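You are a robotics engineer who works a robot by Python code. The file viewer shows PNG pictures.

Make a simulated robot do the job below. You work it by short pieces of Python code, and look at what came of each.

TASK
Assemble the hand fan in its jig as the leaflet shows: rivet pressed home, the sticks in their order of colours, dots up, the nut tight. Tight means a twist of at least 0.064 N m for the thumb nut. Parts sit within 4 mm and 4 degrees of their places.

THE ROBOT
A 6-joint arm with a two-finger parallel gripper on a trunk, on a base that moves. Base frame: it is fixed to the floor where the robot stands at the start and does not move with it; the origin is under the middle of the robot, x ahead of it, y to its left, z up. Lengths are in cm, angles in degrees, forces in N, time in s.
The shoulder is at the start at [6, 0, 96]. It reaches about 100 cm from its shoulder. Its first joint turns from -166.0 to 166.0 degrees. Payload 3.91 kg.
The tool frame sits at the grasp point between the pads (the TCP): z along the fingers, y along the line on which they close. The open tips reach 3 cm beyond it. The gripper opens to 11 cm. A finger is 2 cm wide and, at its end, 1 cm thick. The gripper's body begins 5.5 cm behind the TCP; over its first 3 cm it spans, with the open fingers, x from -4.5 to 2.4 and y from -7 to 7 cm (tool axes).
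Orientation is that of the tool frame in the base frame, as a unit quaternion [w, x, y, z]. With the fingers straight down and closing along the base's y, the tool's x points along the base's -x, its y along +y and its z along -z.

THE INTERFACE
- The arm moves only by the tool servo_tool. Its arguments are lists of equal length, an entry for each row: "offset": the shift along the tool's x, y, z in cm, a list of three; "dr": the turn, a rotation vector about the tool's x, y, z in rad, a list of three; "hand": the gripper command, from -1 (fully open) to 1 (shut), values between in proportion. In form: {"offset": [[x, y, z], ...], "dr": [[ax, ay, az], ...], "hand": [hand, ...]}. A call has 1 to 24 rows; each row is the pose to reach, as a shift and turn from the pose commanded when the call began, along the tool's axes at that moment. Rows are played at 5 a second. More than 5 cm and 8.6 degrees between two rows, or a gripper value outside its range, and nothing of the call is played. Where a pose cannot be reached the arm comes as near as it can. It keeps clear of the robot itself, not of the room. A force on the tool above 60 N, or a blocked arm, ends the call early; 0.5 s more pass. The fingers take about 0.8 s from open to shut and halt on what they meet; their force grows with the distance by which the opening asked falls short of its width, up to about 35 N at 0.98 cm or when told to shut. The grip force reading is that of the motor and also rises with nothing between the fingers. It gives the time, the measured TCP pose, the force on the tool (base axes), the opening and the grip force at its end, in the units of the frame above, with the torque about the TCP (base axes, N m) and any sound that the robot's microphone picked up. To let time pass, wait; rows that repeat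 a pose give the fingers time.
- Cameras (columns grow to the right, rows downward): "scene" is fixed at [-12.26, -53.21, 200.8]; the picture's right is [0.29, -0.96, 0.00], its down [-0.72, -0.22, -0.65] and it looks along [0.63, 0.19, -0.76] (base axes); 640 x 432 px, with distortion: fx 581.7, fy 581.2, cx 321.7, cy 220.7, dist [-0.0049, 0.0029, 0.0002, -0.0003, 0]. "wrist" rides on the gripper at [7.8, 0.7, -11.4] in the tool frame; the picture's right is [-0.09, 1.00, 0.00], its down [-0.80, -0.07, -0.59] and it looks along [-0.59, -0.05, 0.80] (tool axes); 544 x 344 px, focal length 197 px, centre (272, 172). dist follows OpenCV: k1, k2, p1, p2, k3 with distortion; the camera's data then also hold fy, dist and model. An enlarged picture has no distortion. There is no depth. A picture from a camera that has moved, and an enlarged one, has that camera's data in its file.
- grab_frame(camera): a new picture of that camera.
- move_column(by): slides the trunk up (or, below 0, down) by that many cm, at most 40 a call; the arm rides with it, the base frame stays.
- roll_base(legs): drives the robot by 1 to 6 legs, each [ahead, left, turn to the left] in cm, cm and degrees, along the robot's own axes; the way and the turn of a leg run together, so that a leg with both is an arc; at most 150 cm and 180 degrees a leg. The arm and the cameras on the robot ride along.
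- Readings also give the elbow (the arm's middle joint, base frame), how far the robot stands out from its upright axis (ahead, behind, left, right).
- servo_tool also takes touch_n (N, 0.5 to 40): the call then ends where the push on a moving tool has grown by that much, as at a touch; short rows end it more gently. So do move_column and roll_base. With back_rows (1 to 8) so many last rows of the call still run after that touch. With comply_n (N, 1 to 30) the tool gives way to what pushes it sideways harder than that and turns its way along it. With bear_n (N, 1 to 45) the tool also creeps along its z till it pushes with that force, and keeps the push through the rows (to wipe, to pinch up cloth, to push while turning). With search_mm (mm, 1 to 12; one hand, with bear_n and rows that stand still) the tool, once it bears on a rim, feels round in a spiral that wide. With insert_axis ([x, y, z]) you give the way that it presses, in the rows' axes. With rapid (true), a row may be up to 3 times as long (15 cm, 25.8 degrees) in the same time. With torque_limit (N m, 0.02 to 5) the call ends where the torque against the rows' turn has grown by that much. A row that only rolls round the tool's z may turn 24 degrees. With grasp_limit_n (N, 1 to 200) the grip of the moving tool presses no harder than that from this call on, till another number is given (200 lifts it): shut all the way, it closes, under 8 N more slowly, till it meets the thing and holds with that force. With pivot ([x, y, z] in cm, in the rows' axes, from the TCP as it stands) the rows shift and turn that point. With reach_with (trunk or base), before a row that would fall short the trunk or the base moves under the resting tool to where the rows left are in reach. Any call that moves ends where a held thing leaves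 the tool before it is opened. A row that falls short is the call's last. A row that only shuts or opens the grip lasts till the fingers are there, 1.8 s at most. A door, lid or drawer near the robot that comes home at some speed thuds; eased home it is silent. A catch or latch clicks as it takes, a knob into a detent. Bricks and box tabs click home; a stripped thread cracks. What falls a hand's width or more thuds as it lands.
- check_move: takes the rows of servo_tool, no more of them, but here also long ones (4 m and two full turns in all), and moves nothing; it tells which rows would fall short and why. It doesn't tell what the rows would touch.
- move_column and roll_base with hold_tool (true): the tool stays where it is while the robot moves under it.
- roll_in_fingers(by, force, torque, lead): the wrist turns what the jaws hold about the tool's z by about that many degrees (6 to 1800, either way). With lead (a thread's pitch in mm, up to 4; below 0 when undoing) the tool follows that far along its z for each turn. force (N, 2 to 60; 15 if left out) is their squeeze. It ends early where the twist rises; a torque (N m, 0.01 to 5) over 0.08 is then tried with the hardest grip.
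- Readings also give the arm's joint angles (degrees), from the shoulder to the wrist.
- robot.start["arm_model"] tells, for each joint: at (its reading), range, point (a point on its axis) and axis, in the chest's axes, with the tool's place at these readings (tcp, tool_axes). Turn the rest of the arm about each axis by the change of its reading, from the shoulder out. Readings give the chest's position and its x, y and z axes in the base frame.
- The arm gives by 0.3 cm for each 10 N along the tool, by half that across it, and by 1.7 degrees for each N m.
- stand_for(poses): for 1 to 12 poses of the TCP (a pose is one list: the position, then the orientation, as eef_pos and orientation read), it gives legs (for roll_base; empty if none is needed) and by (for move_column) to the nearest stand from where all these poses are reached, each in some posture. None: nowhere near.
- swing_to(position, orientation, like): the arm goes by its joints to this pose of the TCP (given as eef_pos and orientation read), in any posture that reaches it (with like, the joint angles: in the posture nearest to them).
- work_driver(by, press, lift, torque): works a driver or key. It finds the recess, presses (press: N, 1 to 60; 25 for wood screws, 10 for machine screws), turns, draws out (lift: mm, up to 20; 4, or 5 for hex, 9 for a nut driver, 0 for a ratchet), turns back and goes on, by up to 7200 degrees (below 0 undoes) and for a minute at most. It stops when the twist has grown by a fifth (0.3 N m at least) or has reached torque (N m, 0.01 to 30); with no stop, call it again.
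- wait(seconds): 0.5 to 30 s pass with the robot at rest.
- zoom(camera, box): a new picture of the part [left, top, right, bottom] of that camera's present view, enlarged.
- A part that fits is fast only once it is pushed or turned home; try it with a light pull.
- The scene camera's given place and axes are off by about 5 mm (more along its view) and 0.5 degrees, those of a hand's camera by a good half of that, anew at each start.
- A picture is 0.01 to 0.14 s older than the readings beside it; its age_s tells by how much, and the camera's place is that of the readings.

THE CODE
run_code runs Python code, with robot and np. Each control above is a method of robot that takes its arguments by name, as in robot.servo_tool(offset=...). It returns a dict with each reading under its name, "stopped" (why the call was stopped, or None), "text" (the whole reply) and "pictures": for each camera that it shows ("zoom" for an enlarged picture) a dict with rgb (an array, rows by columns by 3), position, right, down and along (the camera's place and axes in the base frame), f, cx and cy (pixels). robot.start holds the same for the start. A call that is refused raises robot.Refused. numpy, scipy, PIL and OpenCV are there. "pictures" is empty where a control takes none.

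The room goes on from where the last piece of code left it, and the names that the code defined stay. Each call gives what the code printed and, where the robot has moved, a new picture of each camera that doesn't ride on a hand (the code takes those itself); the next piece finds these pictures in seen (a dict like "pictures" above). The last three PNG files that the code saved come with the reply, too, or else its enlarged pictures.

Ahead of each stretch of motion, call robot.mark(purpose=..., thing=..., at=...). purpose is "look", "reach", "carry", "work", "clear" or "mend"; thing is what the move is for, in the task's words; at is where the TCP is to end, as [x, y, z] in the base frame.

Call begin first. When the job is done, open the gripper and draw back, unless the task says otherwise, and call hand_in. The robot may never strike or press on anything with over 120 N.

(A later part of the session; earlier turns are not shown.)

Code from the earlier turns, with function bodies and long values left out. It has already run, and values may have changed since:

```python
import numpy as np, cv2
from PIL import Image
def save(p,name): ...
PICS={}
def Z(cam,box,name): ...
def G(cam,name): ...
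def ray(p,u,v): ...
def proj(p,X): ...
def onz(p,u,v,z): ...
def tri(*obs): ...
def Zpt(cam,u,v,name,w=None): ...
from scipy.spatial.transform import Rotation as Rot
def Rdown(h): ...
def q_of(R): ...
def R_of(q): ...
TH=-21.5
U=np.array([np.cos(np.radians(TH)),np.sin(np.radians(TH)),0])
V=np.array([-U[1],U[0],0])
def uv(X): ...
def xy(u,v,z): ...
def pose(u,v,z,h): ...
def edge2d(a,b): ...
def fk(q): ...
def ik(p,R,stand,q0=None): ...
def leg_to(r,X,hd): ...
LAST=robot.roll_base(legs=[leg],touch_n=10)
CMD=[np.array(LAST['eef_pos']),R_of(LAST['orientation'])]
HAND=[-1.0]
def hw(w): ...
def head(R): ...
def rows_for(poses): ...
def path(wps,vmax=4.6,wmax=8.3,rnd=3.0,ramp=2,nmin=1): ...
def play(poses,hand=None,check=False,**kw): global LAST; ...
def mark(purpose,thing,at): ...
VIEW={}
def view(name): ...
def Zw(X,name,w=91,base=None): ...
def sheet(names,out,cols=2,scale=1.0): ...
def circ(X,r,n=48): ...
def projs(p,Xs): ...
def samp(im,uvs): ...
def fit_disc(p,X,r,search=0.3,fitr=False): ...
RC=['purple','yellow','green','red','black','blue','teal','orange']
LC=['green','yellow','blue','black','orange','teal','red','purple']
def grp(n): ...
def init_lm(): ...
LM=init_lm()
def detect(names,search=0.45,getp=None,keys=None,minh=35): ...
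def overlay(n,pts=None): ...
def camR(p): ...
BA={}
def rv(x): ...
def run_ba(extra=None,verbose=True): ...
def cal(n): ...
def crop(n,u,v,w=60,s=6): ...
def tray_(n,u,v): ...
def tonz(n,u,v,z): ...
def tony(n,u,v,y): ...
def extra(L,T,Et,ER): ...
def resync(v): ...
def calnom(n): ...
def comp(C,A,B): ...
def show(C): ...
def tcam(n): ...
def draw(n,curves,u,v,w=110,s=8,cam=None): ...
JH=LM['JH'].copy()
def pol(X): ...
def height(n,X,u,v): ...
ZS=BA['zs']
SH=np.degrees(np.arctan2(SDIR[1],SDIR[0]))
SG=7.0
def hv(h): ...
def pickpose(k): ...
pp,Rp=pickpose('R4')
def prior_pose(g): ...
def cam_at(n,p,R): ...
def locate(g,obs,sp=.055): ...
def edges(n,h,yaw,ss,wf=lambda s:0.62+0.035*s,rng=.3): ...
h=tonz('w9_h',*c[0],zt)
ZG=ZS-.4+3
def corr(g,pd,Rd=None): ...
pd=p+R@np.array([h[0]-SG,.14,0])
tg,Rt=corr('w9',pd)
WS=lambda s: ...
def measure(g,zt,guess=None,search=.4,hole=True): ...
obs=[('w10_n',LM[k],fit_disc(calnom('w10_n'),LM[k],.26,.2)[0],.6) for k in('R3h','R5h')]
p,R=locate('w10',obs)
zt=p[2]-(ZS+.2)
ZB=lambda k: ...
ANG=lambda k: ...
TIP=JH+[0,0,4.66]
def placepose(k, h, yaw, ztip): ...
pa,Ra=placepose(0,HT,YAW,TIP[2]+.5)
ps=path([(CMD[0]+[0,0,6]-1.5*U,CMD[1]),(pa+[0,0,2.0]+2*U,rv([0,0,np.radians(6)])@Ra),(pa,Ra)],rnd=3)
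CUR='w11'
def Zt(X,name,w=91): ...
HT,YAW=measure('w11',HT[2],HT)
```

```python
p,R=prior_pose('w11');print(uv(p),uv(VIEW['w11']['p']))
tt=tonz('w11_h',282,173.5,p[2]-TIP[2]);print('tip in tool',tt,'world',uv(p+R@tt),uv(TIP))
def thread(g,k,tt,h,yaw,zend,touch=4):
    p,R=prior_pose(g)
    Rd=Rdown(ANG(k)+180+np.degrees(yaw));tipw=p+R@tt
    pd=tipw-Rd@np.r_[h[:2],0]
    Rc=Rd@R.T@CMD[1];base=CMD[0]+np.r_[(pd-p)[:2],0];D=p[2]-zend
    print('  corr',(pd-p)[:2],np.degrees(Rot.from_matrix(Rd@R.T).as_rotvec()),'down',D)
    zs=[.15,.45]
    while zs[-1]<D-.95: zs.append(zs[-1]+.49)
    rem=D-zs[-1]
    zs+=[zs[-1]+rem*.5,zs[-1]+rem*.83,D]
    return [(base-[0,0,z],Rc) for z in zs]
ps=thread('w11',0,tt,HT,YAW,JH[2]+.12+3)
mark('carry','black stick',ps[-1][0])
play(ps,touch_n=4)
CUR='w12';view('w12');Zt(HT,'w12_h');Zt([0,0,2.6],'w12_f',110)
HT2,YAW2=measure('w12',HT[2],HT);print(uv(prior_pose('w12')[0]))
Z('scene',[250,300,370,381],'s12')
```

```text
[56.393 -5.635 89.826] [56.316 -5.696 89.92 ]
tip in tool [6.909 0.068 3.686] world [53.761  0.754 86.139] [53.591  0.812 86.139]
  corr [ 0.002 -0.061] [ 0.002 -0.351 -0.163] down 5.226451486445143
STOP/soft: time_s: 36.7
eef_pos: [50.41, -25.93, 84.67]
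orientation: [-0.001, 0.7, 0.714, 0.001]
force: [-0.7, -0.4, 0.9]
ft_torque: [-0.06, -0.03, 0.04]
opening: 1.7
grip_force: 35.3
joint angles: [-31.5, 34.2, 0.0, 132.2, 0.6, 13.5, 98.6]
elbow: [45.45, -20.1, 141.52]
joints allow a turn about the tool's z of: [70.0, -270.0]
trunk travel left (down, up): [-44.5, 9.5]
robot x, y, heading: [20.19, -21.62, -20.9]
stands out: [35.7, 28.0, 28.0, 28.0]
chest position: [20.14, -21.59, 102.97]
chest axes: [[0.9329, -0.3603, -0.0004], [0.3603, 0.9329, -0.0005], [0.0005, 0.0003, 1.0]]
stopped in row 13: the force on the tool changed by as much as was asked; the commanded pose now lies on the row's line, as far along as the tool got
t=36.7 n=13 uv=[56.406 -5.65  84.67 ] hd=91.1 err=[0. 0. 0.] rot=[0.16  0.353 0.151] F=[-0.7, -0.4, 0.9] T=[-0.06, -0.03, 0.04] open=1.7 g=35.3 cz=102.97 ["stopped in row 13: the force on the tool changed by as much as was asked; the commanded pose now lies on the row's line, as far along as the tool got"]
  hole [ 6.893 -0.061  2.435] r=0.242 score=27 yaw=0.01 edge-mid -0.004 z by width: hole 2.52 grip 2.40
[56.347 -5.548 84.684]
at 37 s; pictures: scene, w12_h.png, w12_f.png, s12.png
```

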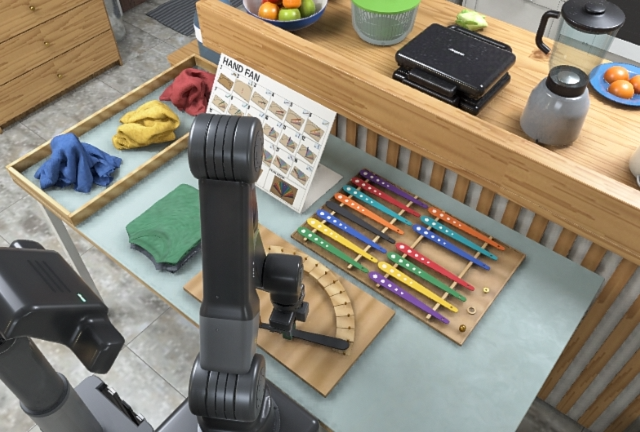

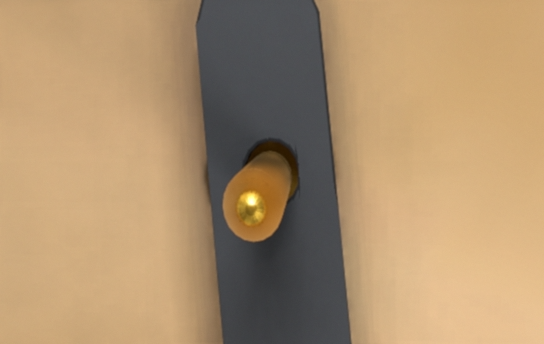

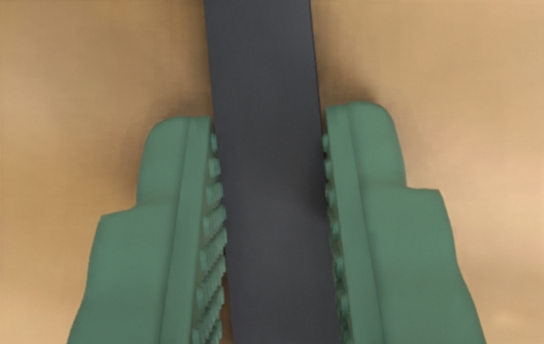

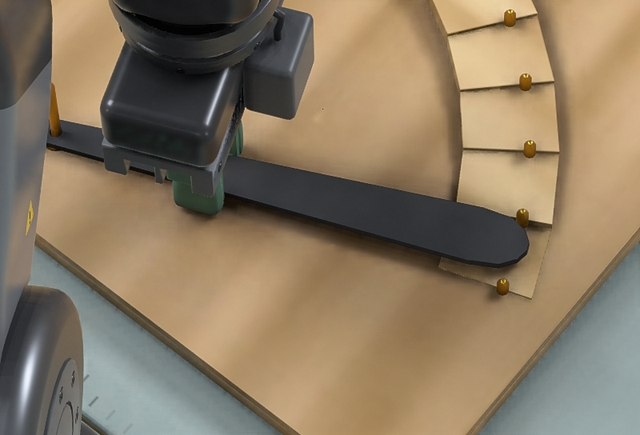

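```python
Z('scene',[315,325,375,365],'s12b')
def outline(k,z,ang=None,c=None):
    a=hv(ANG(k) if ang is None else ang);b=np.array([-a[1],a[0],0]);c=np.r_[(JH if c is None else c)[:2],z]
    return np.array([c+a*s+b*sg*WS(s)/2 for s in np.arange(-1,19.6,.25) for sg in(-1,1)])
im=np.asarray(PICS['s12b']['rgb']).astype(np.uint8).copy();cam=cal('s12b')
def dots(im,cam,X,col):
    for a in projs(cam,X): cv2.circle(im,(int(round(a[0])),int(round(a[1]))),1,col,-1)
dots(im,cam,outline(0,84.68-2.435),(255,0,255))
for j in(0,1):
    for z in(ZB(j),): dots(im,cam,[np.r_[JH[:2],z]+hv(ANG(j)+sg*4.5)*r for r in np.arange(17.9,22.1,.2) for sg in(-1,1)],(0,255,0) if j else (0,0,255))
Image.fromarray(im).save('sh1.png')
```

```text
at 37 s; pictures: s12b.png, sh1.png
```

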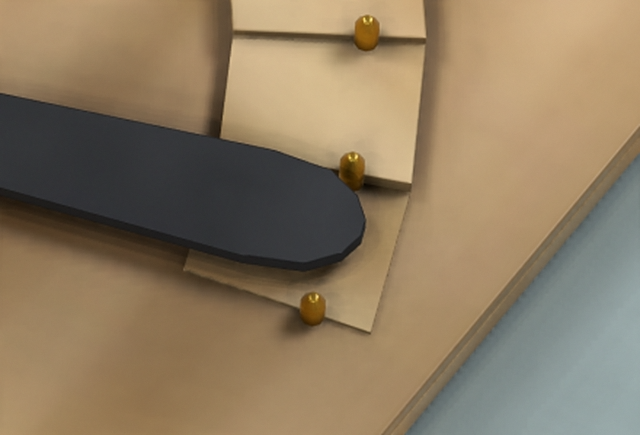

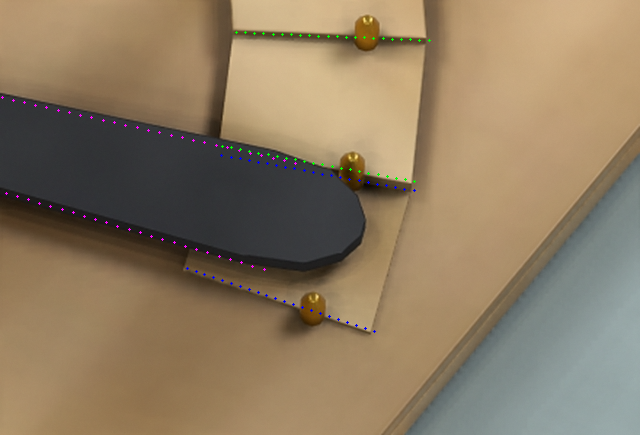

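```python
r=robot.wait(seconds=0.5);print(r['text'])
for g in('w11','w12'):
    h=HT;E1=edges(g+'_h',h,0,np.arange(-.9,1.6,.1),lambda s:WS(s)/2,.15);E2=edges(g+'_f',h,0,np.arange(4.4,10.5,.2),lambda s:WS(s)/2,.1)
    print(g,[(round(s,1),round(float((l+r_)[1]/2),3),round(float((r_-l)[1]-WS(s)),3)) for s,l,r_,_ in (E1[::3]+E2[::2])])
sheet([crop('w11_h',265,30,150,4),crop('w12_h',265,30,150,4)],'sh1.png')
```

```text
time_s: 37.2
eef_pos: [50.41, -25.93, 84.67]
orientation: [-0.001, 0.7, 0.714, 0.001]
force: [-0.4, 0.0, 1.2]
mean force: [-0.49, -0.11, 0.84]
ft_torque: [-0.03, -0.02, -0.03]
opening: 1.7
grip_force: 35.0
joint angles: [-31.5, 34.2, 0.0, 132.2, 0.7, 13.5, 98.5]
elbow: [45.41, -20.25, 141.38]
trunk travel left (down, up): [-44.5, 9.5]
robot x, y, heading: [20.19, -21.62, -20.9]
stands out: [35.7, 28.0, 28.0, 28.0]
chest position: [20.14, -21.59, 102.97]
chest axes: [[0.9329, -0.3603, -0.0004], [0.3603, 0.9329, -0.0005], [0.0005, 0.0003, 1.0]]
w11 [(np.float64(-0.9), 0.018, -0.008), (np.float64(-0.6), 0.018, -0.008), (np.float64(-0.3), 0.018, -0.008), (np.float64(-0.0), 0.018, 0.0), (np.float64(0.3), 0.016, -0.004), (np.float64(0.6), 0.016, -0.004), (np.float64(0.9), 0.016, -0.004), (np.float64(1.2), 0.012, -0.004), (np.float64(4.4), 0.006, -0.004), (np.float64(4.8), 0.004, -0.008), (np.float64(5.2), 0.0, -0.008), (np.float64(5.6), 0.002, -0.004), (np.float64(6.0), -0.016, 0.032), (np.float64(6.4), -0.004, -0.032), (np.float64(6.8), 0.002, -0.052), (np.float64(7.2), 0.072, 0.064), (np.float64(7.6), 0.086, 0.052), (np.float64(8.0), 0.026, -0.036), (np.float64(8.4), 0.058, 0.116), (np.float64(8.8), 0.006, 0.02), (np.float64(9.2), -0.018, -0.028), (np.float64(9.6), 0.012, 0.032), (np.float64(10.0), 0.054, 0.124)]
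w12 [(np.float64(-0.9), -0.006, -0.024), (np.float64(-0.6), -0.004, -0.02), (np.float64(-0.3), -0.004, -0.02), (np.float64(-0.0), -0.02, 0.02), (np.float64(0.3), 0.058, -0.136), (np.float64(0.6), -0.004, -0.012), (np.float64(0.9), -0.004, -0.012), (np.float64(1.2), -0.004, -0.012), (np.float64(4.4), -0.006, -0.004), (np.float64(4.8), -0.004, 0.0), (np.float64(5.2), -0.006, 0.004), (np.float64(5.6), -0.006, -0.004), (np.float64(6.0), 0.0, 0.128), (np.float64(6.4), -0.006, -0.028), (np.float64(6.8), 0.002, -0.052), (np.float64(7.2), 0.074, 0.06), (np.float64(7.6), 0.086, 0.052), (np.float64(8.0), 0.026, -0.036), (np.float64(8.4), 0.04, 0.152), (np.float64(8.8), -0.026, 0.084), (np.float64(9.2), 0.016, 0.168), (np.float64(9.6), 0.012, 0.032), (np.float64(10.0), 0.054, 0.124)]
at 37 s; pictures: scene, sh1.png
```

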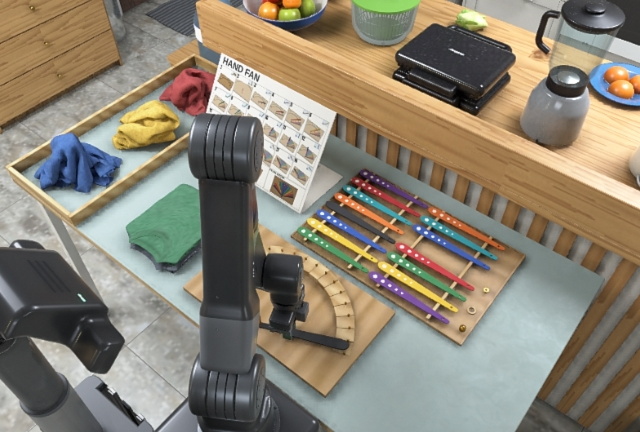

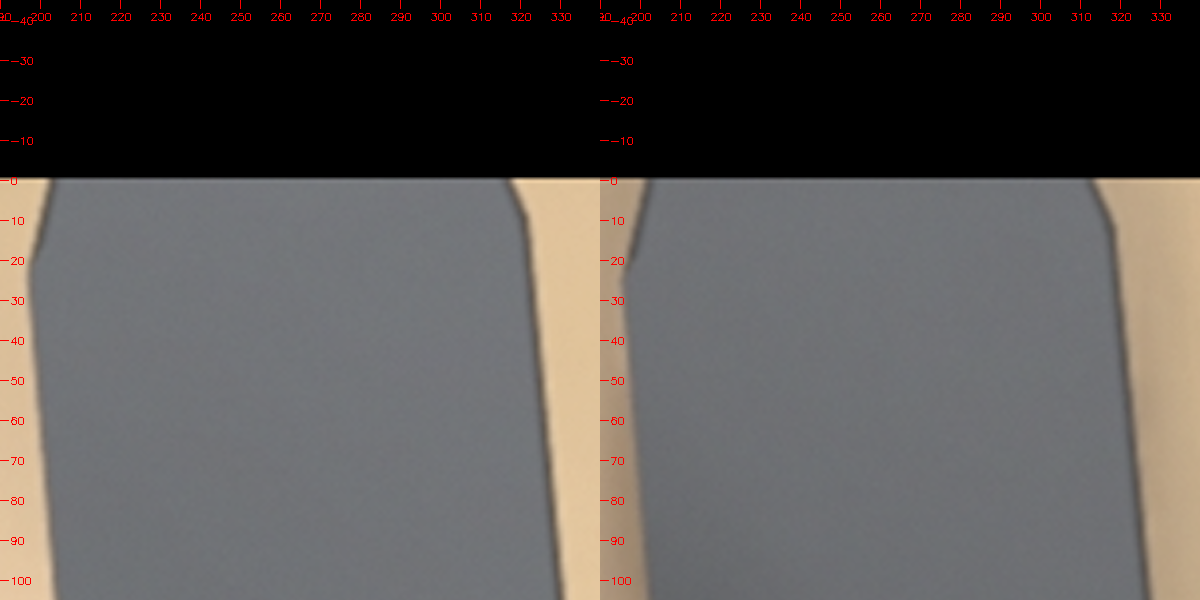

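```python
cam=cal('s12b')
for z in (82.25,82.4,82.55):
    print(z,[pol(onz(cam,u,v,z)).round(2)[:2] for u,v in [(2,94),(120,118),(220,138),(272,151),(335,176),(355,196),(364,222),(359,243),(340,258),(305,263),(243,252),(120,216),(2,187)]])
print('pins',[pol(onz(cam,u,v,z)).round(2) for (u,v,z) in [(314,296,ZB(0)+.7),(353,155,ZB(1)+.6),(367,18,ZB(2)+.6),(312,316,ZB(0)),(351,181,ZB(0))]])
print('step1',[pol(onz(cam,u,v,z)).round(2) for (u,v,z) in [(411,184,ZB(1)),(425,41,ZB(1)),(232,37,ZB(1)),(371,331,ZB(0)),(184,269,ZB(0))]])
Image.fromarray(crop('s12b',300,200,250,4)).save('sh1.png')
# outline of a coloured stick in the tray
c=cal('t4');
for u,v in [(46,211),(49,202),(59,197),(73,197),(94,202),(112,211),(75,246),(58,234),(48,222)]:
    d=onz(c,u,v,ZS)-LM['R0h'];print(round(d@hv(SH),2),round(d@hv(SH+90),2),end=' | ')
Image.fromarray(crop('t4',90,225,120,8)).save('sh2.png')
```

```text
82.25 [array([ 13.04, -62.51]), array([ 15.65, -62.81]), array([ 17.85, -62.97]), array([ 19.  , -63.23]), array([ 20.43, -64.11]), array([ 20.94, -65.14]), array([ 21.27, -66.64]), array([ 21.29, -68.02]), array([ 21.  , -69.26]), array([ 20.33, -70.22]), array([ 19.01, -70.76]), array([ 16.27, -70.97]), array([ 13.67, -71.78])]
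82.4 [array([ 13.06, -62.88]), array([ 15.67, -63.12]), array([ 17.86, -63.24]), array([ 19.01, -63.48]), array([ 20.44, -64.34]), array([ 20.96, -65.36]), array([ 21.28, -66.86]), array([ 21.3 , -68.23]), array([ 21.01, -69.48]), array([ 20.35, -70.44]), array([ 19.03, -70.99]), array([ 16.29, -71.25]), array([ 13.7, -72.1])]
82.55 [array([ 13.08, -63.25]), array([ 15.68, -63.43]), array([ 17.88, -63.51]), array([ 19.02, -63.73]), array([ 20.46, -64.57]), array([ 20.97, -65.59]), array([ 21.29, -67.08]), array([ 21.32, -68.45]), array([ 21.03, -69.7 ]), array([ 20.37, -70.66]), array([ 19.05, -71.23]), array([ 16.32, -71.52]), array([ 13.73, -72.42])]
pins [array([ 20.75, -72.14,  82.29]), array([ 20.74, -63.03,  82.59]), array([ 20.73, -54.04,  82.79]), array([ 20.76, -72.41,  81.59]), array([ 20.74, -63.22,  81.59])]
step1 [array([ 22.04, -63.29,  81.99]), array([ 22.02, -54.15,  81.99]), array([ 17.82, -54.48,  81.99]), array([ 22.05, -72.11,  81.59]), array([ 17.85, -72.21,  81.59])]
21.08 0.55 | 21.27 0.04 | 21.07 -0.49 | 20.56 -0.9 | 19.62 -1.29 | 18.67 -1.39 | 18.86 1.32 | 19.87 1.27 | 20.64 1.0 |
at 37 s; pictures: sh1.png, sh2.png
```

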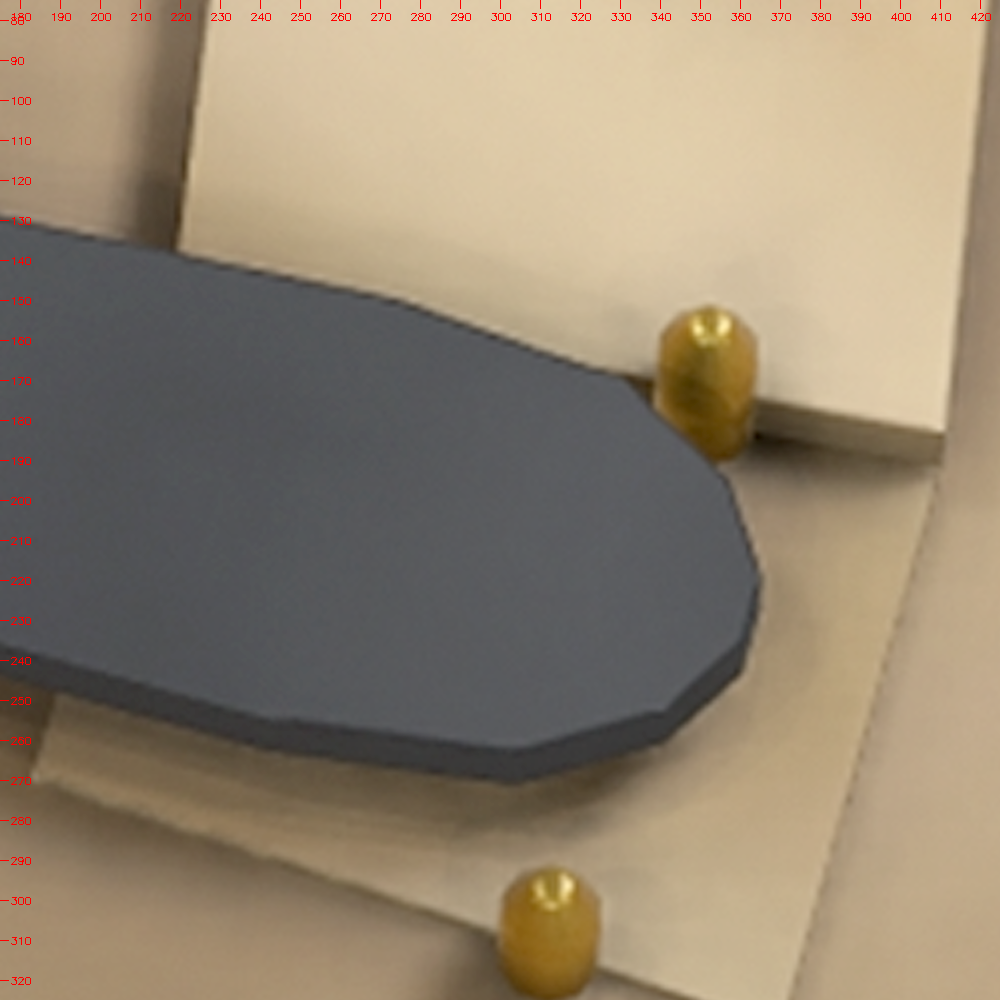

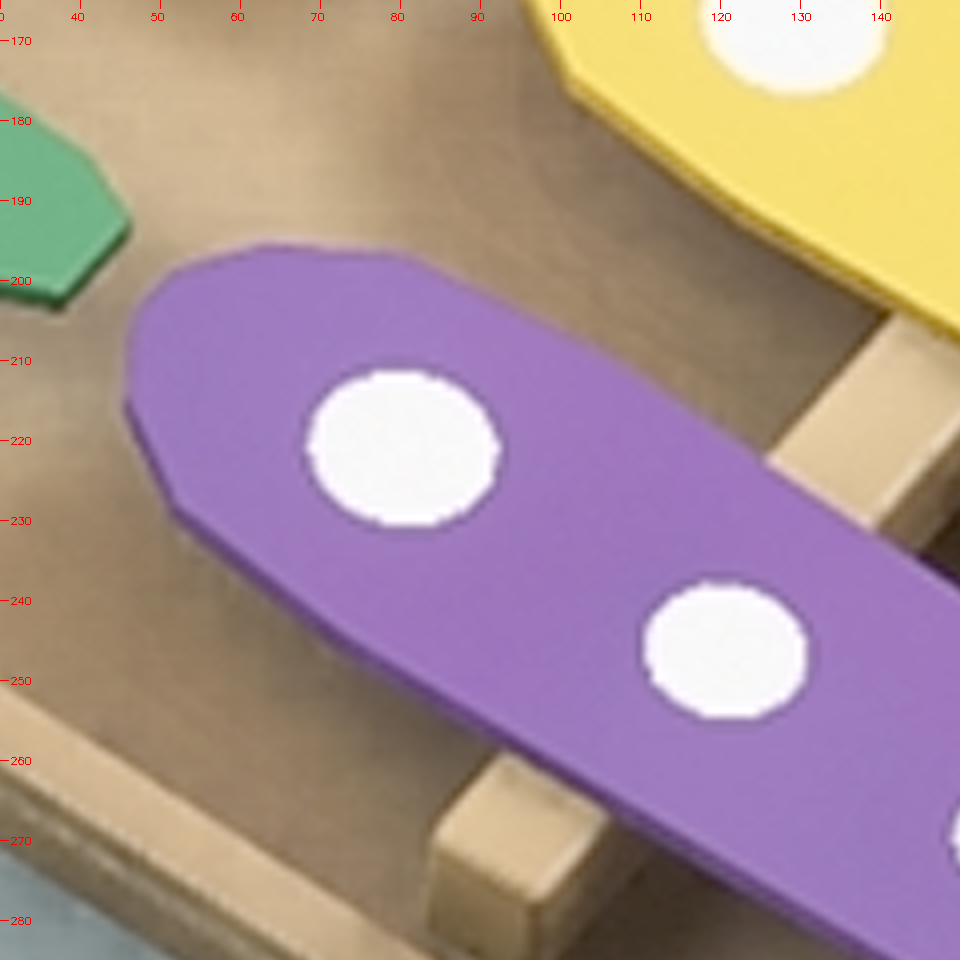

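```python
ANG=lambda k:TH-68.1+9*k
CMD[0]=ps[-1][0]+[0,0,.1];CMD[1]=ps[-1][1]
def swing(deg,h,dz=0):
    piv=CMD[0]+CMD[1]@np.r_[h[:2],0];Q=rv([0,0,np.radians(deg)]);return piv+Q@(CMD[0]-piv)+[0,0,dz],Q@CMD[1]
t1=swing(-.4,HT,.03);t2=swing(-.8,HT,0)
mark('carry','black stick',t2[0])
play([t1,t2,t2])
CUR='w13';view('w13');Zt(HT,'w13_h');Zt([0,0,2.6],'w13_f',110)
Z('scene',[315,325,375,365],'s13b');cam=cal('s13b')
```

```text
t=38.2 n=3 uv=[56.144 -5.721 84.67 ] hd=90.2 err=[-0.041  0.019  0.157] rot=[-0.239  0.108 -0.023] F=[-1.1, -0.5, 0.7] T=[0.0, 0.03, 0.07] open=1.7 g=34.7 cz=102.97 []
at 38 s; pictures: scene, w13_h.png, w13_f.png, s13b.png
```

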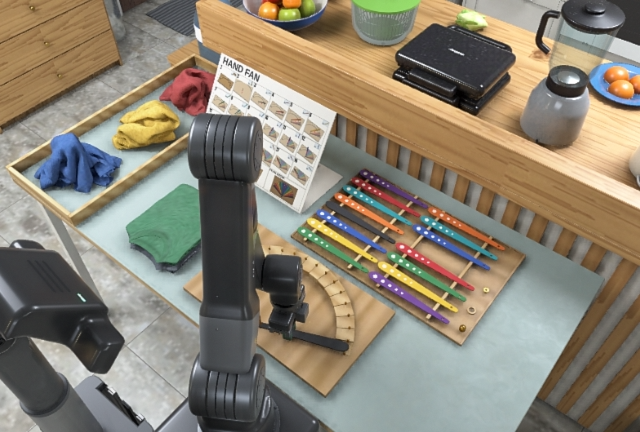

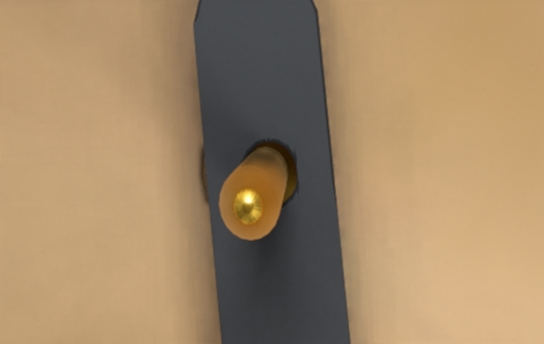

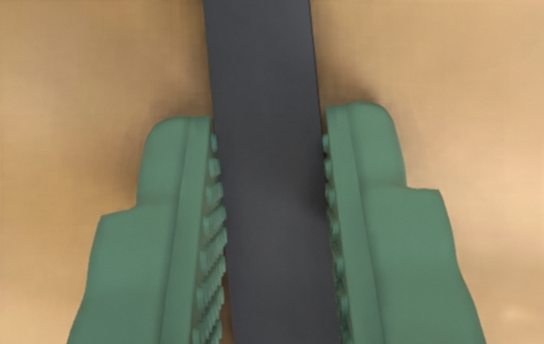

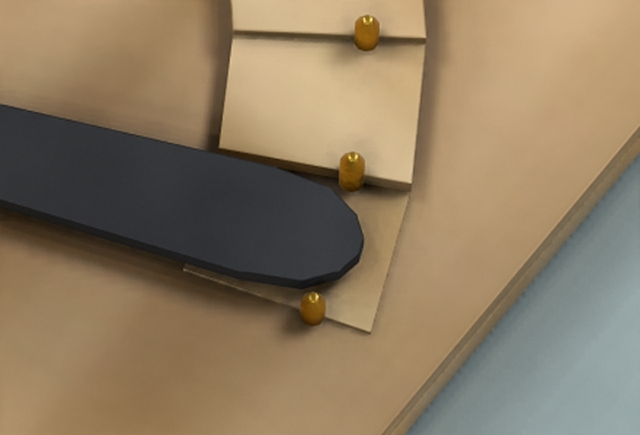

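```python
print('step1 inner',pol(onz(cam,220,149,ZB(1))))
BT=np.array([0.05,-0.11,0.0]);BTh=-.1   # actual minus commanded at the tray
OW=2.9
def goto_pick(k,name,prev):
    global CUR
    pp,Rp=pickpose(k);pp[2]=ZG
    tg=pp-BT;Rt=rv([0,0,np.radians(-BTh)])@Rp
    up=CMD[0].copy();up[2]=max(up[2]+4,90.0)
    mark('clear',prev,up)
    play([(CMD[0],CMD[1])],hand=hw(OW))
    mark('reach',name,tg)
    far=uv(tg)[0]>104
    ps=path([(up,CMD[1]),(tg+[0,0,4.0 if far else 5.0]-(.8*U if far else 0),Rt),(tg,Rt)],rnd=3)
    play(ps)
    return look_pick(k)
NV=[14]
def look_pick(k):
    global CUR
    g=f'w{NV[0]}';NV[0]+=1;CUR=g;view(g)
    p,R=prior_pose(g);top=ZS+(.2 if (RC if k[0]=='R' else LC)[int(k[1])]=='black' else 0)
    zt=p[2]-top;X=R.T@(np.r_[LM[k+'h'][:2],top]-p)
    Zt(X,g+'_h');Zt([0,0,zt],g+'_f',110)
    print('  zt by readings',round(zt,3))
    h,yaw=measure(g,zt,X)
    return g,h,yaw
g,h,yaw=goto_pick('R3','red stick','black stick')
Z('scene',[250,290,370,371],'s14')
```

```text
step1 inner [ 17.877 -63.347  81.989]
t=38.9 n=1 uv=[56.25 -5.69 84.59] hd=90.2 err=[0.069 0.009 0.077] rot=[-0.239  0.108 -0.023] F=[0.2, -0.6, 0.3] T=[-0.03, -0.01, 0.01] open=2.86 g=0.0 cz=102.97 ['mean force: [-0.86, -0.33, 0.31]']
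t=44.5 n=23 uv=[ 93.57  -24.663  84.52 ] hd=248.2 err=[-0.068 -0.104  0.171] rot=[ 0.061  0.318 -0.129] F=[-0.7, 0.5, -0.1] T=[0.01, 0.0, 0.01] open=2.86 g=0.1 cz=103.03 []
  zt by readings 2.787
  hole [ 7.018 -0.123  2.787] r=0.263 score=58 yaw=0.08 edge-mid -0.128 z by width: hole 2.66 grip 2.65
at 45 s; pictures: scene, w14_h.png, w14_f.png, s14.png
```

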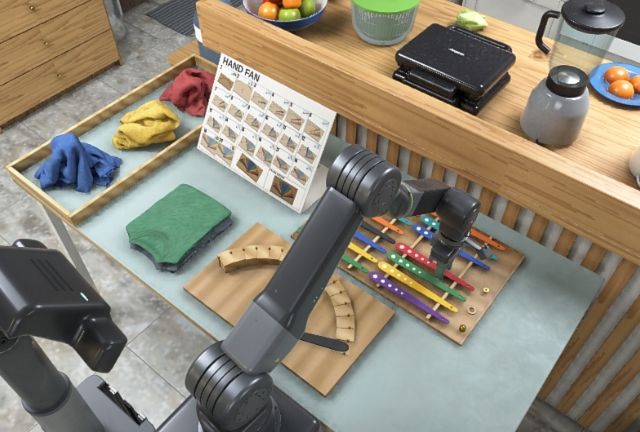

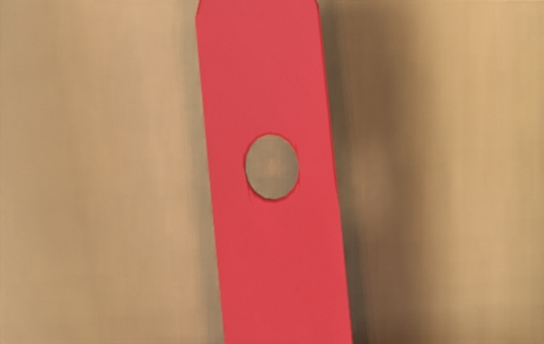

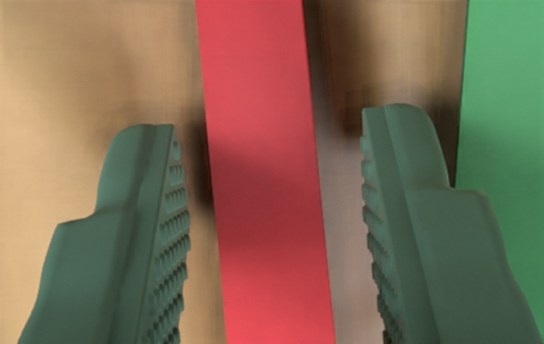

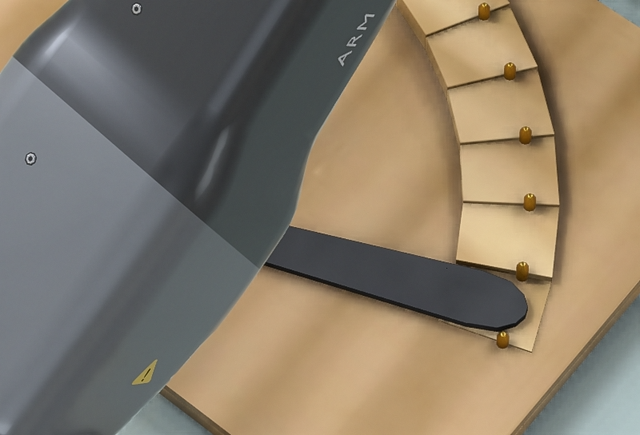

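```python
def height_by_neighbours(g,k,nb):
    p,R=prior_pose(g);obs=[]
    for kk in [k]+nb:
        n=g+'_h' if kk==k else g+'_'+kk
        if kk!=k: Zt(R.T@(LM[kk+'h']-p),n)
        obs.append((n,LM[kk+'h'],fit_disc(cam_at(n,p,R),LM[kk+'h'],.26,.3)[0],.8))
    p,R=locate(g,obs);print('  z by holes',round(p[2]-ZS,3));return p[2]-ZS
height_by_neighbours(g,'R3',['R2','R1','R5'])
```

```text
locate d [ 0.029  0.032 -0.062] [0.014 0.018 0.037] res [-1.3 -1.1  0.1  1.1  0.4 -0.5  0.8  0.5]
  z by holes 2.724
at 45 s; pictures: w14_R2.png, w14_R1.png, w14_R5.png
```

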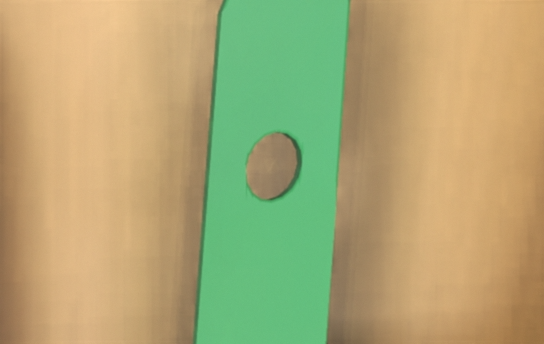

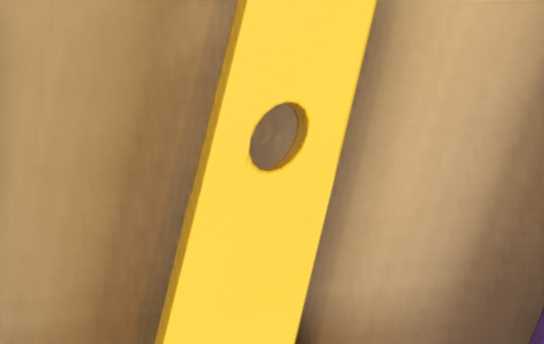

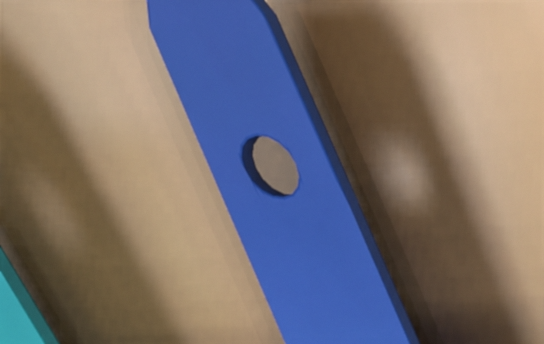

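```python
TIPC=np.array([*(xy(53.62,.757,0)[:2]),TIP[2]]);BJz=.17;BJh=.1
def grasp_carry(g,h,yaw,zt,k,name,ztop=2.6):
    global CUR,HT,YAW,BT
    ymid=h[1]-np.tan(yaw)*h[0]
    d=np.array([0,ymid,zt-ztop]);tg=CMD[0]+CMD[1]@d
    mark('reach',name,tg)
    play([(tg,CMD[1])]*2,hand=[HAND[0],1.0])
    assert 1.5<LAST['opening']<1.9
    g=f'w{NV[0]}';NV[0]+=1;CUR=g;view(g);Zt([h[0],0,ztop],g+'_h');Zt([0,0,2.6],g+'_f',110)
    HT,YAW=measure(g,ztop,np.array([h[0],0,ztop]))
    Ra=Rdown(ANG(k)+180+np.degrees(YAW)-BJh);pa=TIPC-Ra@np.r_[HT[:2],0];pa[2]=TIP[2]+3+.3-BJz
    far=uv(CMD[0])[0]>104
    dh=(head(CMD[1])-head(Ra))
    w1=CMD[0]+[0,0,5.5]-(1.5 if not far else 2.5)*U
    dirn=w1-pa;dirn[2]=0;dirn/=np.linalg.norm(dirn)
    ps=path([(w1,CMD[1]),(pa+[0,0,1.6]+2*dirn,rv([0,0,np.radians(dh*.04)])@Ra),(pa,Ra)],rnd=3)
    mark('carry',name,pa)
    play(ps)
    g=f'w{NV[0]}';NV[0]+=1;CUR=g;view(g);Zt(HT,g+'_h');Zt([0,0,2.6],g+'_f',110)
    u,v=proj(tcam(g+'_h'),HT);p,R=prior_pose(g)
    E=edges(g+'_h',HT,YAW,[-.9,-.7,.7,.9,1.2],lambda s:WS(s)/2,.15)
    print('  edge mid now',np.median([((l+r)/2)[1] for s,l,r,_ in E]).round(3),'dw',np.median([(r-l)[1]-WS(s) for s,l,r,_ in E]).round(3),'pose',uv(p),'hole px',round(u,1),round(v,1))
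    o=fit_disc(tcam(g+'_h'),np.r_[HT[:2],p[2]-TIP[2]],.085,.17)
    tt=tonz(g+'_h',*o[0],p[2]-TIP[2]);print('  tip px',o[0],round(o[1]),'tip-hole',tt-HT)
    Image.fromarray(draw(g+'_h',[circ(HT,.26),circ(tt,.085,16),circ(tt+[0,0,.3],.205,32)],u,v,110,5)).save('sh1.png')
    return g,tt
g,tt=grasp_carry(g,h,yaw,2.71,1,'red stick')
```

```text
t=45.4 n=2 uv=[ 93.739 -24.521  84.43 ] hd=248.2 err=[0.019 0.015 0.191] rot=[ 0.156  0.383 -0.129] F=[0.0, 0.4, 0.8] T=[-0.02, -0.01, -0.02] open=1.65 g=35.1 cz=103.03 []
  hole [7.003 0.024 2.6  ] r=0.262 score=56 yaw=0.19 edge-mid 0.020 z by width: hole 2.56 grip 2.50
t=50.1 n=21 uv=[57.1   -5.259 89.61 ] hd=99.5 err=[-0.098  0.039  0.341] rot=[ 0.31   0.188 -0.001] F=[-0.1, 0.9, -0.2] T=[0.01, -0.03, -0.01] open=1.65 g=35.2 cz=103.05 []
  edge mid now 0.017 dw 0.004 pose [57.165 -5.241 89.598] hole px 274.0 170.9
  tip px [280.387 177.393] 38 tip-hole [-0.092  0.033  0.859]
at 50 s; pictures: scene, w16_h.png, w16_f.png, sh1.png
```

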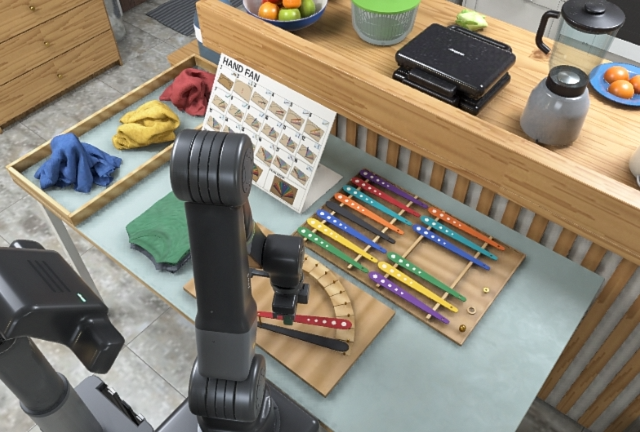

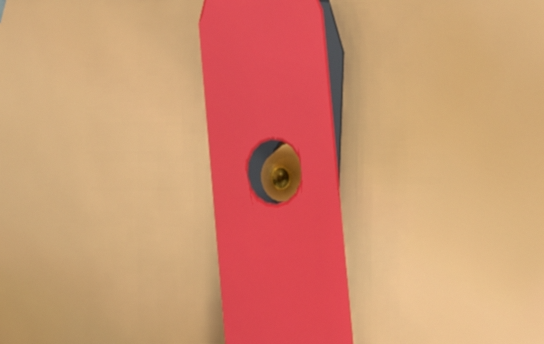

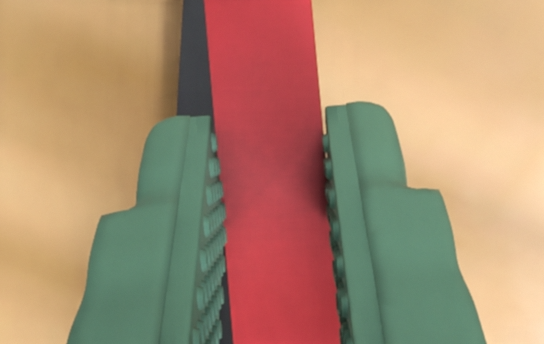

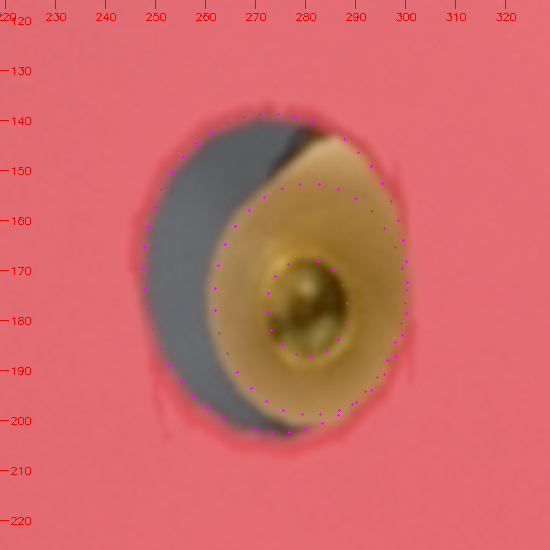

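```python
def place(g,tt,k,name):
    global CUR,TIPC,BJz
    p,R=prior_pose(g);BJz=.6*BJz+.4*(p[2]-CMD[0][2])
    ps=thread(g,k,tt,HT,YAW,ZB(k)+3.1)
    TIPC[:2]=.5*TIPC[:2]+.5*(ps[0][0]+ps[0][1]@np.r_[HT[:2],0])[:2]
    mark('carry',name,ps[-1][0])
    r=play(ps,touch_n=4)
    if r['stopped']:
        CMD[0]=np.r_[ps[-1][0][:2],max(r['eef_pos'][2]-BJz,ps[-1][0][2])];CMD[1]=ps[-1][1]
    g=f'w{NV[0]}';NV[0]+=1;CUR=g;view(g);Zt(HT,g+'_h')
    p,R=prior_pose(g)
    E=edges(g+'_h',HT,YAW,[-.9,-.7,-.5,.9,1.05,1.2],lambda s:WS(s)/2,.15)
    mid=np.median([((l+r_)/2)[1] for s,l,r_,_ in E]);dw=np.median([(r_-l)[1]-WS(s) for s,l,r_,_ in E])
    ang=head(R)-180-np.degrees(YAW+(mid-HT[1])/7)-TH
    print(f'  edge mid {mid:.3f} (was {HT[1]:.3f}) dw {dw:.3f} tips above seat {p[2]-3-ZB(k):.2f} angle {ang:.2f} aim {ANG(k)-TH:.2f}')
    u,v=proj('s0',np.r_[JH[:2],ZB(k)]+hv(ANG(k))*18);Zpt('scene',u,v,g+'_s',80)
    return r
r=place(g,tt,1,'red stick')
```

```text
corr [ 0.047 -0.065] [-0.296 -0.261  0.123] down 4.5085033892696345
STOP/soft: time_s: 53.3
eef_pos: [51.32, -25.79, 85.15]
orientation: [0.002, 0.646, 0.763, 0.001]
force: [-0.9, -0.2, 1.0]
ft_torque: [0.02, 0.03, 0.04]
opening: 1.65
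grip_force: 34.6
joint angles: [-31.5, 33.6, 0.0, 130.8, -0.3, 15.3, 91.1]
elbow: [45.26, -20.4, 141.48]
joints allow a turn about the tool's z of: [80.0, -260.0]
trunk travel left (down, up): [-44.5, 9.5]
robot x, y, heading: [20.19, -21.62, -20.9]
stands out: [36.5, 28.0, 28.0, 28.0]
chest position: [20.27, -21.65, 103.04]
chest axes: [[0.9328, -0.3603, -0.0004], [0.3603, 0.9328, -0.0005], [0.0006, 0.0003, 1.0]]
stopped in row 12: the force on the tool changed by as much as was asked; the commanded pose now lies on the row's line, as far along as the tool got
t=53.3 n=12 uv=[57.201 -5.187 85.15 ] hd=99.5 err=[0. 0. 0.] rot=[ 0.236  0.012 -0.124] F=[-0.9, -0.2, 1.0] T=[0.02, 0.03, 0.04] open=1.65 g=34.6 cz=103.04 ["stopped in row 12: the force on the tool changed by as much as was asked; the commanded pose now lies on the row's line, as far along as the tool got"]
  edge mid -0.001 (was 0.024) dw 0.018 tips above seat 0.07 angle -58.97 aim -59.10
at 53 s; pictures: scene, w17.png, w17_h.png, w17_s.png
```

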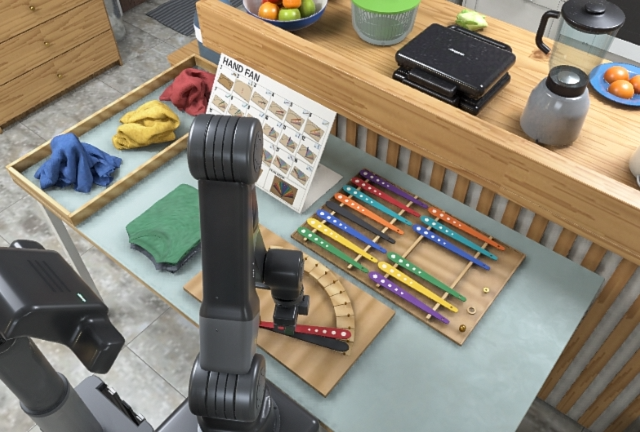

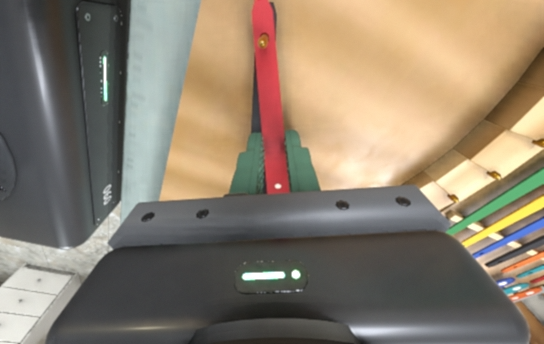

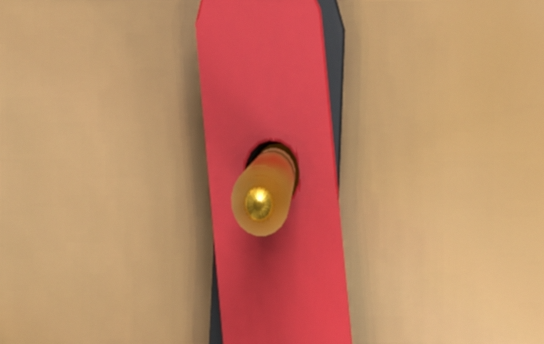

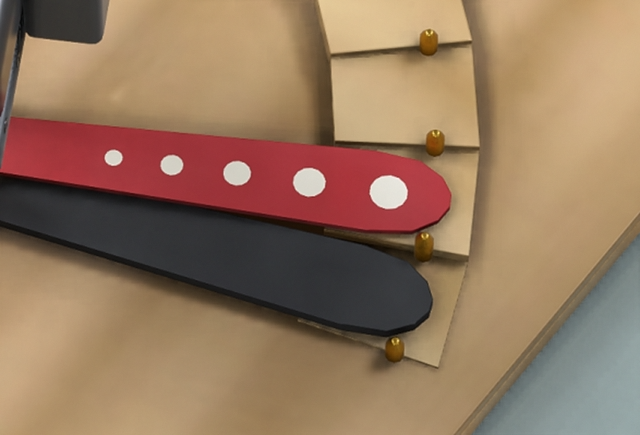

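```python
BT=np.array([0.0,-0.09,0.13])
def goto_pick(k,name,prev):
    pp,Rp=pickpose(k);pp[2]=ZG
    tg=pp-BT;Rt=rv([0,0,np.radians(-BTh)])@Rp
    up=CMD[0].copy();up[2]=max(up[2]+4,90.0)
    far=uv(tg)[0]>104
    ps=path([(up,CMD[1]),(tg+[0,0,4.0 if far else 5.0]-(.8*U if far else 0),Rt),(tg,Rt)],rnd=3)
    off,dr=rows_for(ps);c=robot.check_move(offset=off,dr=dr,hand=[hw(OW)]*len(ps))['text']
    assert 'every row is in reach' in c,c
    mark('clear',prev,CMD[0])
    play([(CMD[0],CMD[1])],hand=hw(OW))
    mark('reach',name,tg)
    play(ps)
    return look_pick(k)
def look_pick(k):
    global CUR,ZT
    g=f'w{NV[0]}';NV[0]+=1;CUR=g;view(g)
    p,R=prior_pose(g);top=ZS+(.2 if (RC if k[0]=='R' else LC)[int(k[1])]=='black' else 0)
    zt=p[2]-top;X=R.T@(np.r_[LM[k+'h'][:2],top]-p)
    Zt(X,g+'_h');Zt([0,0,zt],g+'_f',110)
    print('  zt by readings',round(zt,3),'bias',p-CMD[0]);ZT=zt
    h,yaw=measure(g,zt,X)
    return g,h,yaw
g,h,yaw=goto_pick('R7','orange stick','red stick')
height_by_neighbours(g,'R7',['R6','R5'])
Z('scene',[290,290,380,371],'s18')
sheet([g+'_h',g+'_f'],'sh1.png');save(PICS[g],'sh2.png')
```

```text
t=54.6 n=1 uv=[57.251 -5.178 85.15 ] hd=99.5 err=[0.025 0.124 0.233] rot=[ 0.148  0.086 -0.124] F=[0.6, 0.2, 4.2] T=[0.02, 0.07, -0.01] open=2.86 g=0.1 cz=103.06 ['mean force: [0.12, 0.13, 1.58]']
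t=60.1 n=22 uv=[109.749 -24.48   84.32 ] hd=248.1 err=[0.167 0.045 0.101] rot=[ 0.22   0.288 -0.224] F=[-0.5, 0.4, -0.1] T=[0.01, 0.01, 0.0] open=2.88 g=0.1 cz=102.98 []
  zt by readings 2.554 bias [0.086 0.046 0.084]
  hole [ 7.15  -0.029  2.554] r=0.263 score=56 yaw=-0.10 edge-mid -0.034 z by width: hole 2.42 grip 2.38
  locate d [-0.033  0.001 -0.063] [ 0.001 -0.01  -0.003] res [-0.   0.2  0.7 -0.4 -0.6  0.1]
  z by holes 2.492
at 60 s; pictures: scene, s18.png, sh1.png, sh2.png
```

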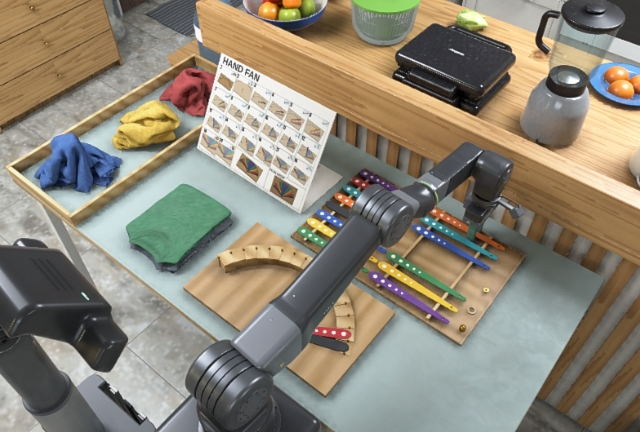

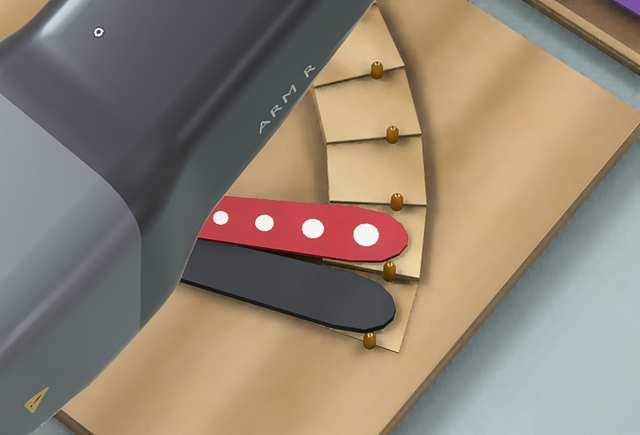

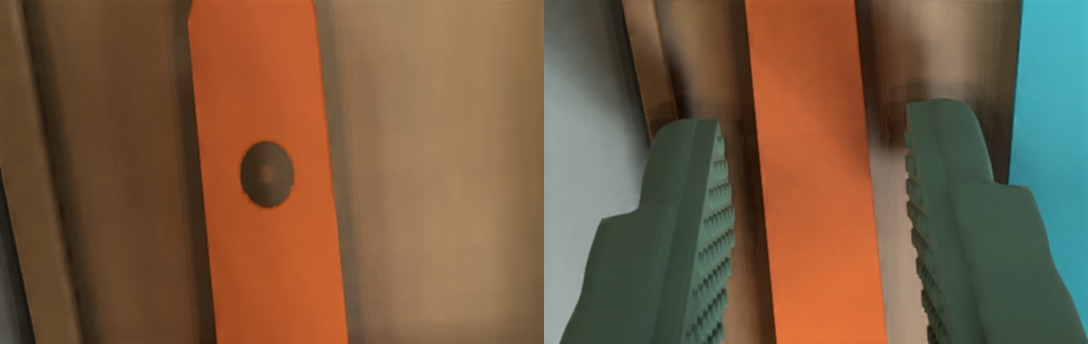

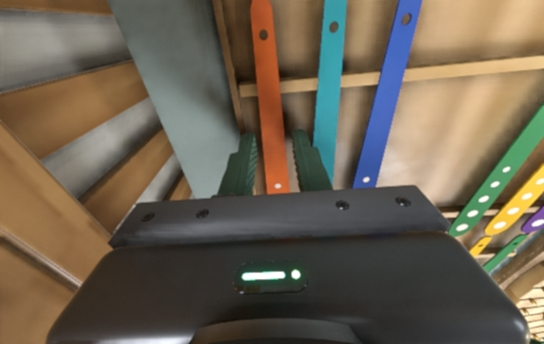

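```python
MZ={}
def measure(g,zt,guess=None,search=.4):
    X=np.array([SG,0,zt]) if guess is None else np.r_[guess[:2],zt]
    c=fit_disc(tcam(g+'_h'),X,.26,search,True);h=tonz(g+'_h',*c[0],zt)
    best=None
    for yaw in (np.arctan2(h[1],h[0]),0.0):
        E1=edges(g+'_h',h,yaw,[-.6,-.3,0,.3,.6,.9,1.2],lambda s:WS(s)/2,.15);E2=edges(g+'_f',h,yaw,[4.5,4.8,5.1,5.4,5.7],lambda s:WS(s)/2,.15)
        q=np.median([e[3] for e in E2])
        if best is None or q>best[0]: best=(q,E1,E2)
    _,E1,E2=best
    M1=np.array([(l+r)/2 for s,l,r,_ in E1]);M2=np.array([(l+r)/2 for s,l,r,_ in E2])
    k1=np.median([np.linalg.norm(r-l)/WS(s) for s,l,r,_ in E1]);k2=np.median([np.linalg.norm(r-l)/WS(s) for s,l,r,_ in E2])
    d=np.median(M1,0)-np.median(M2,0);yaw=np.arctan2(d[1],d[0]);D=zt-BA['Et'][2]
    MZ.update(hole=D/k1+BA["Et"][2],grip=D/k2+BA["Et"][2],r=c[2],mid=np.median(M1,0)[1])
    print(f'  hole {h} r={c[2]:.3f} score={c[1]:.0f} yaw={np.degrees(yaw):.2f} edge-mid {MZ["mid"]:.3f} z by width: hole {MZ["hole"]:.2f} grip {MZ["grip"]:.2f}')
    return h,yaw
GAP=.2
def place(g,tt,k,name):
    global CUR,TIPC,BJz
    p,R=prior_pose(g);bz=p[2]-CMD[0][2];BJz=.65*BJz+.35*bz
    ps=thread(g,k,tt,HT,YAW,ZB(k)+3+GAP+(bz-BJz)*.5)
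    TIPC[:2]=.6*TIPC[:2]+.4*(ps[0][0]+ps[0][1]@np.r_[HT[:2],0])[:2]
    mark('carry',name,ps[-1][0])
    r=play(ps,touch_n=4)
    if r['stopped']:
        CMD[0]=np.r_[ps[-1][0][:2],max(r['eef_pos'][2]-BJz,ps[-1][0][2])];CMD[1]=ps[-1][1]
    g=f'w{NV[0]}';NV[0]+=1;CUR=g;view(g);Zt(HT,g+'_h')
    p,R=prior_pose(g)
    E=edges(g+'_h',HT,YAW,[-.9,-.7,-.5,.9,1.05,1.2],lambda s:WS(s)/2,.15)
    mid=np.median([((l+r_)/2)[1] for s,l,r_,_ in E]);dw=np.median([(r_-l)[1]-WS(s) for s,l,r_,_ in E])
    ang=head(R)-180-np.degrees(YAW+(mid-HT[1])/7)-TH
    print(f'  edge mid {mid:.3f} (was {HT[1]:.3f}) dw {dw:.3f} tips above seat {p[2]-3-ZB(k):.2f} angle {ang:.2f} aim {ANG(k)-TH:.2f}')
    u,v=proj('s0',np.r_[JH[:2],ZB(k)]+hv(ANG(k))*18);Zpt('scene',u,v,g+'_s',80)
    return r
BJz=.25
g,tt=grasp_carry(g,h,yaw,2.49,2,'orange stick')
```

```text
t=61.1 n=2 uv=[109.643 -24.511  84.45 ] hd=248.0 err=[0.041 0.061 0.121] rot=[-0.034  0.254 -0.383] F=[-0.3, -0.4, 0.2] T=[0.02, -0.04, 0.02] open=1.66 g=35.0 cz=102.98 []
  hole [7.076 0.019 2.6  ] r=0.261 score=61 yaw=0.17 edge-mid 0.013 z by width: hole 2.51 grip 2.46
t=66.2 n=20 uv=[58.411 -4.71  89.28 ] hd=108.4 err=[ 0.214 -0.091  0.091] rot=[ 0.134  0.186 -0.082] F=[0.0, -0.2, -0.8] T=[0.01, -0.03, -0.01] open=1.66 g=34.8 cz=102.99 []
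  edge mid now 0.011 dw 0.008 pose [58.515 -4.667 89.249] hole px 272.7 170.9
  tip px [278.564 148.821] 33 tip-hole [0.161 0.062 0.51 ]
at 66 s; pictures: scene, w20_h.png, w20_f.png, sh1.png
```

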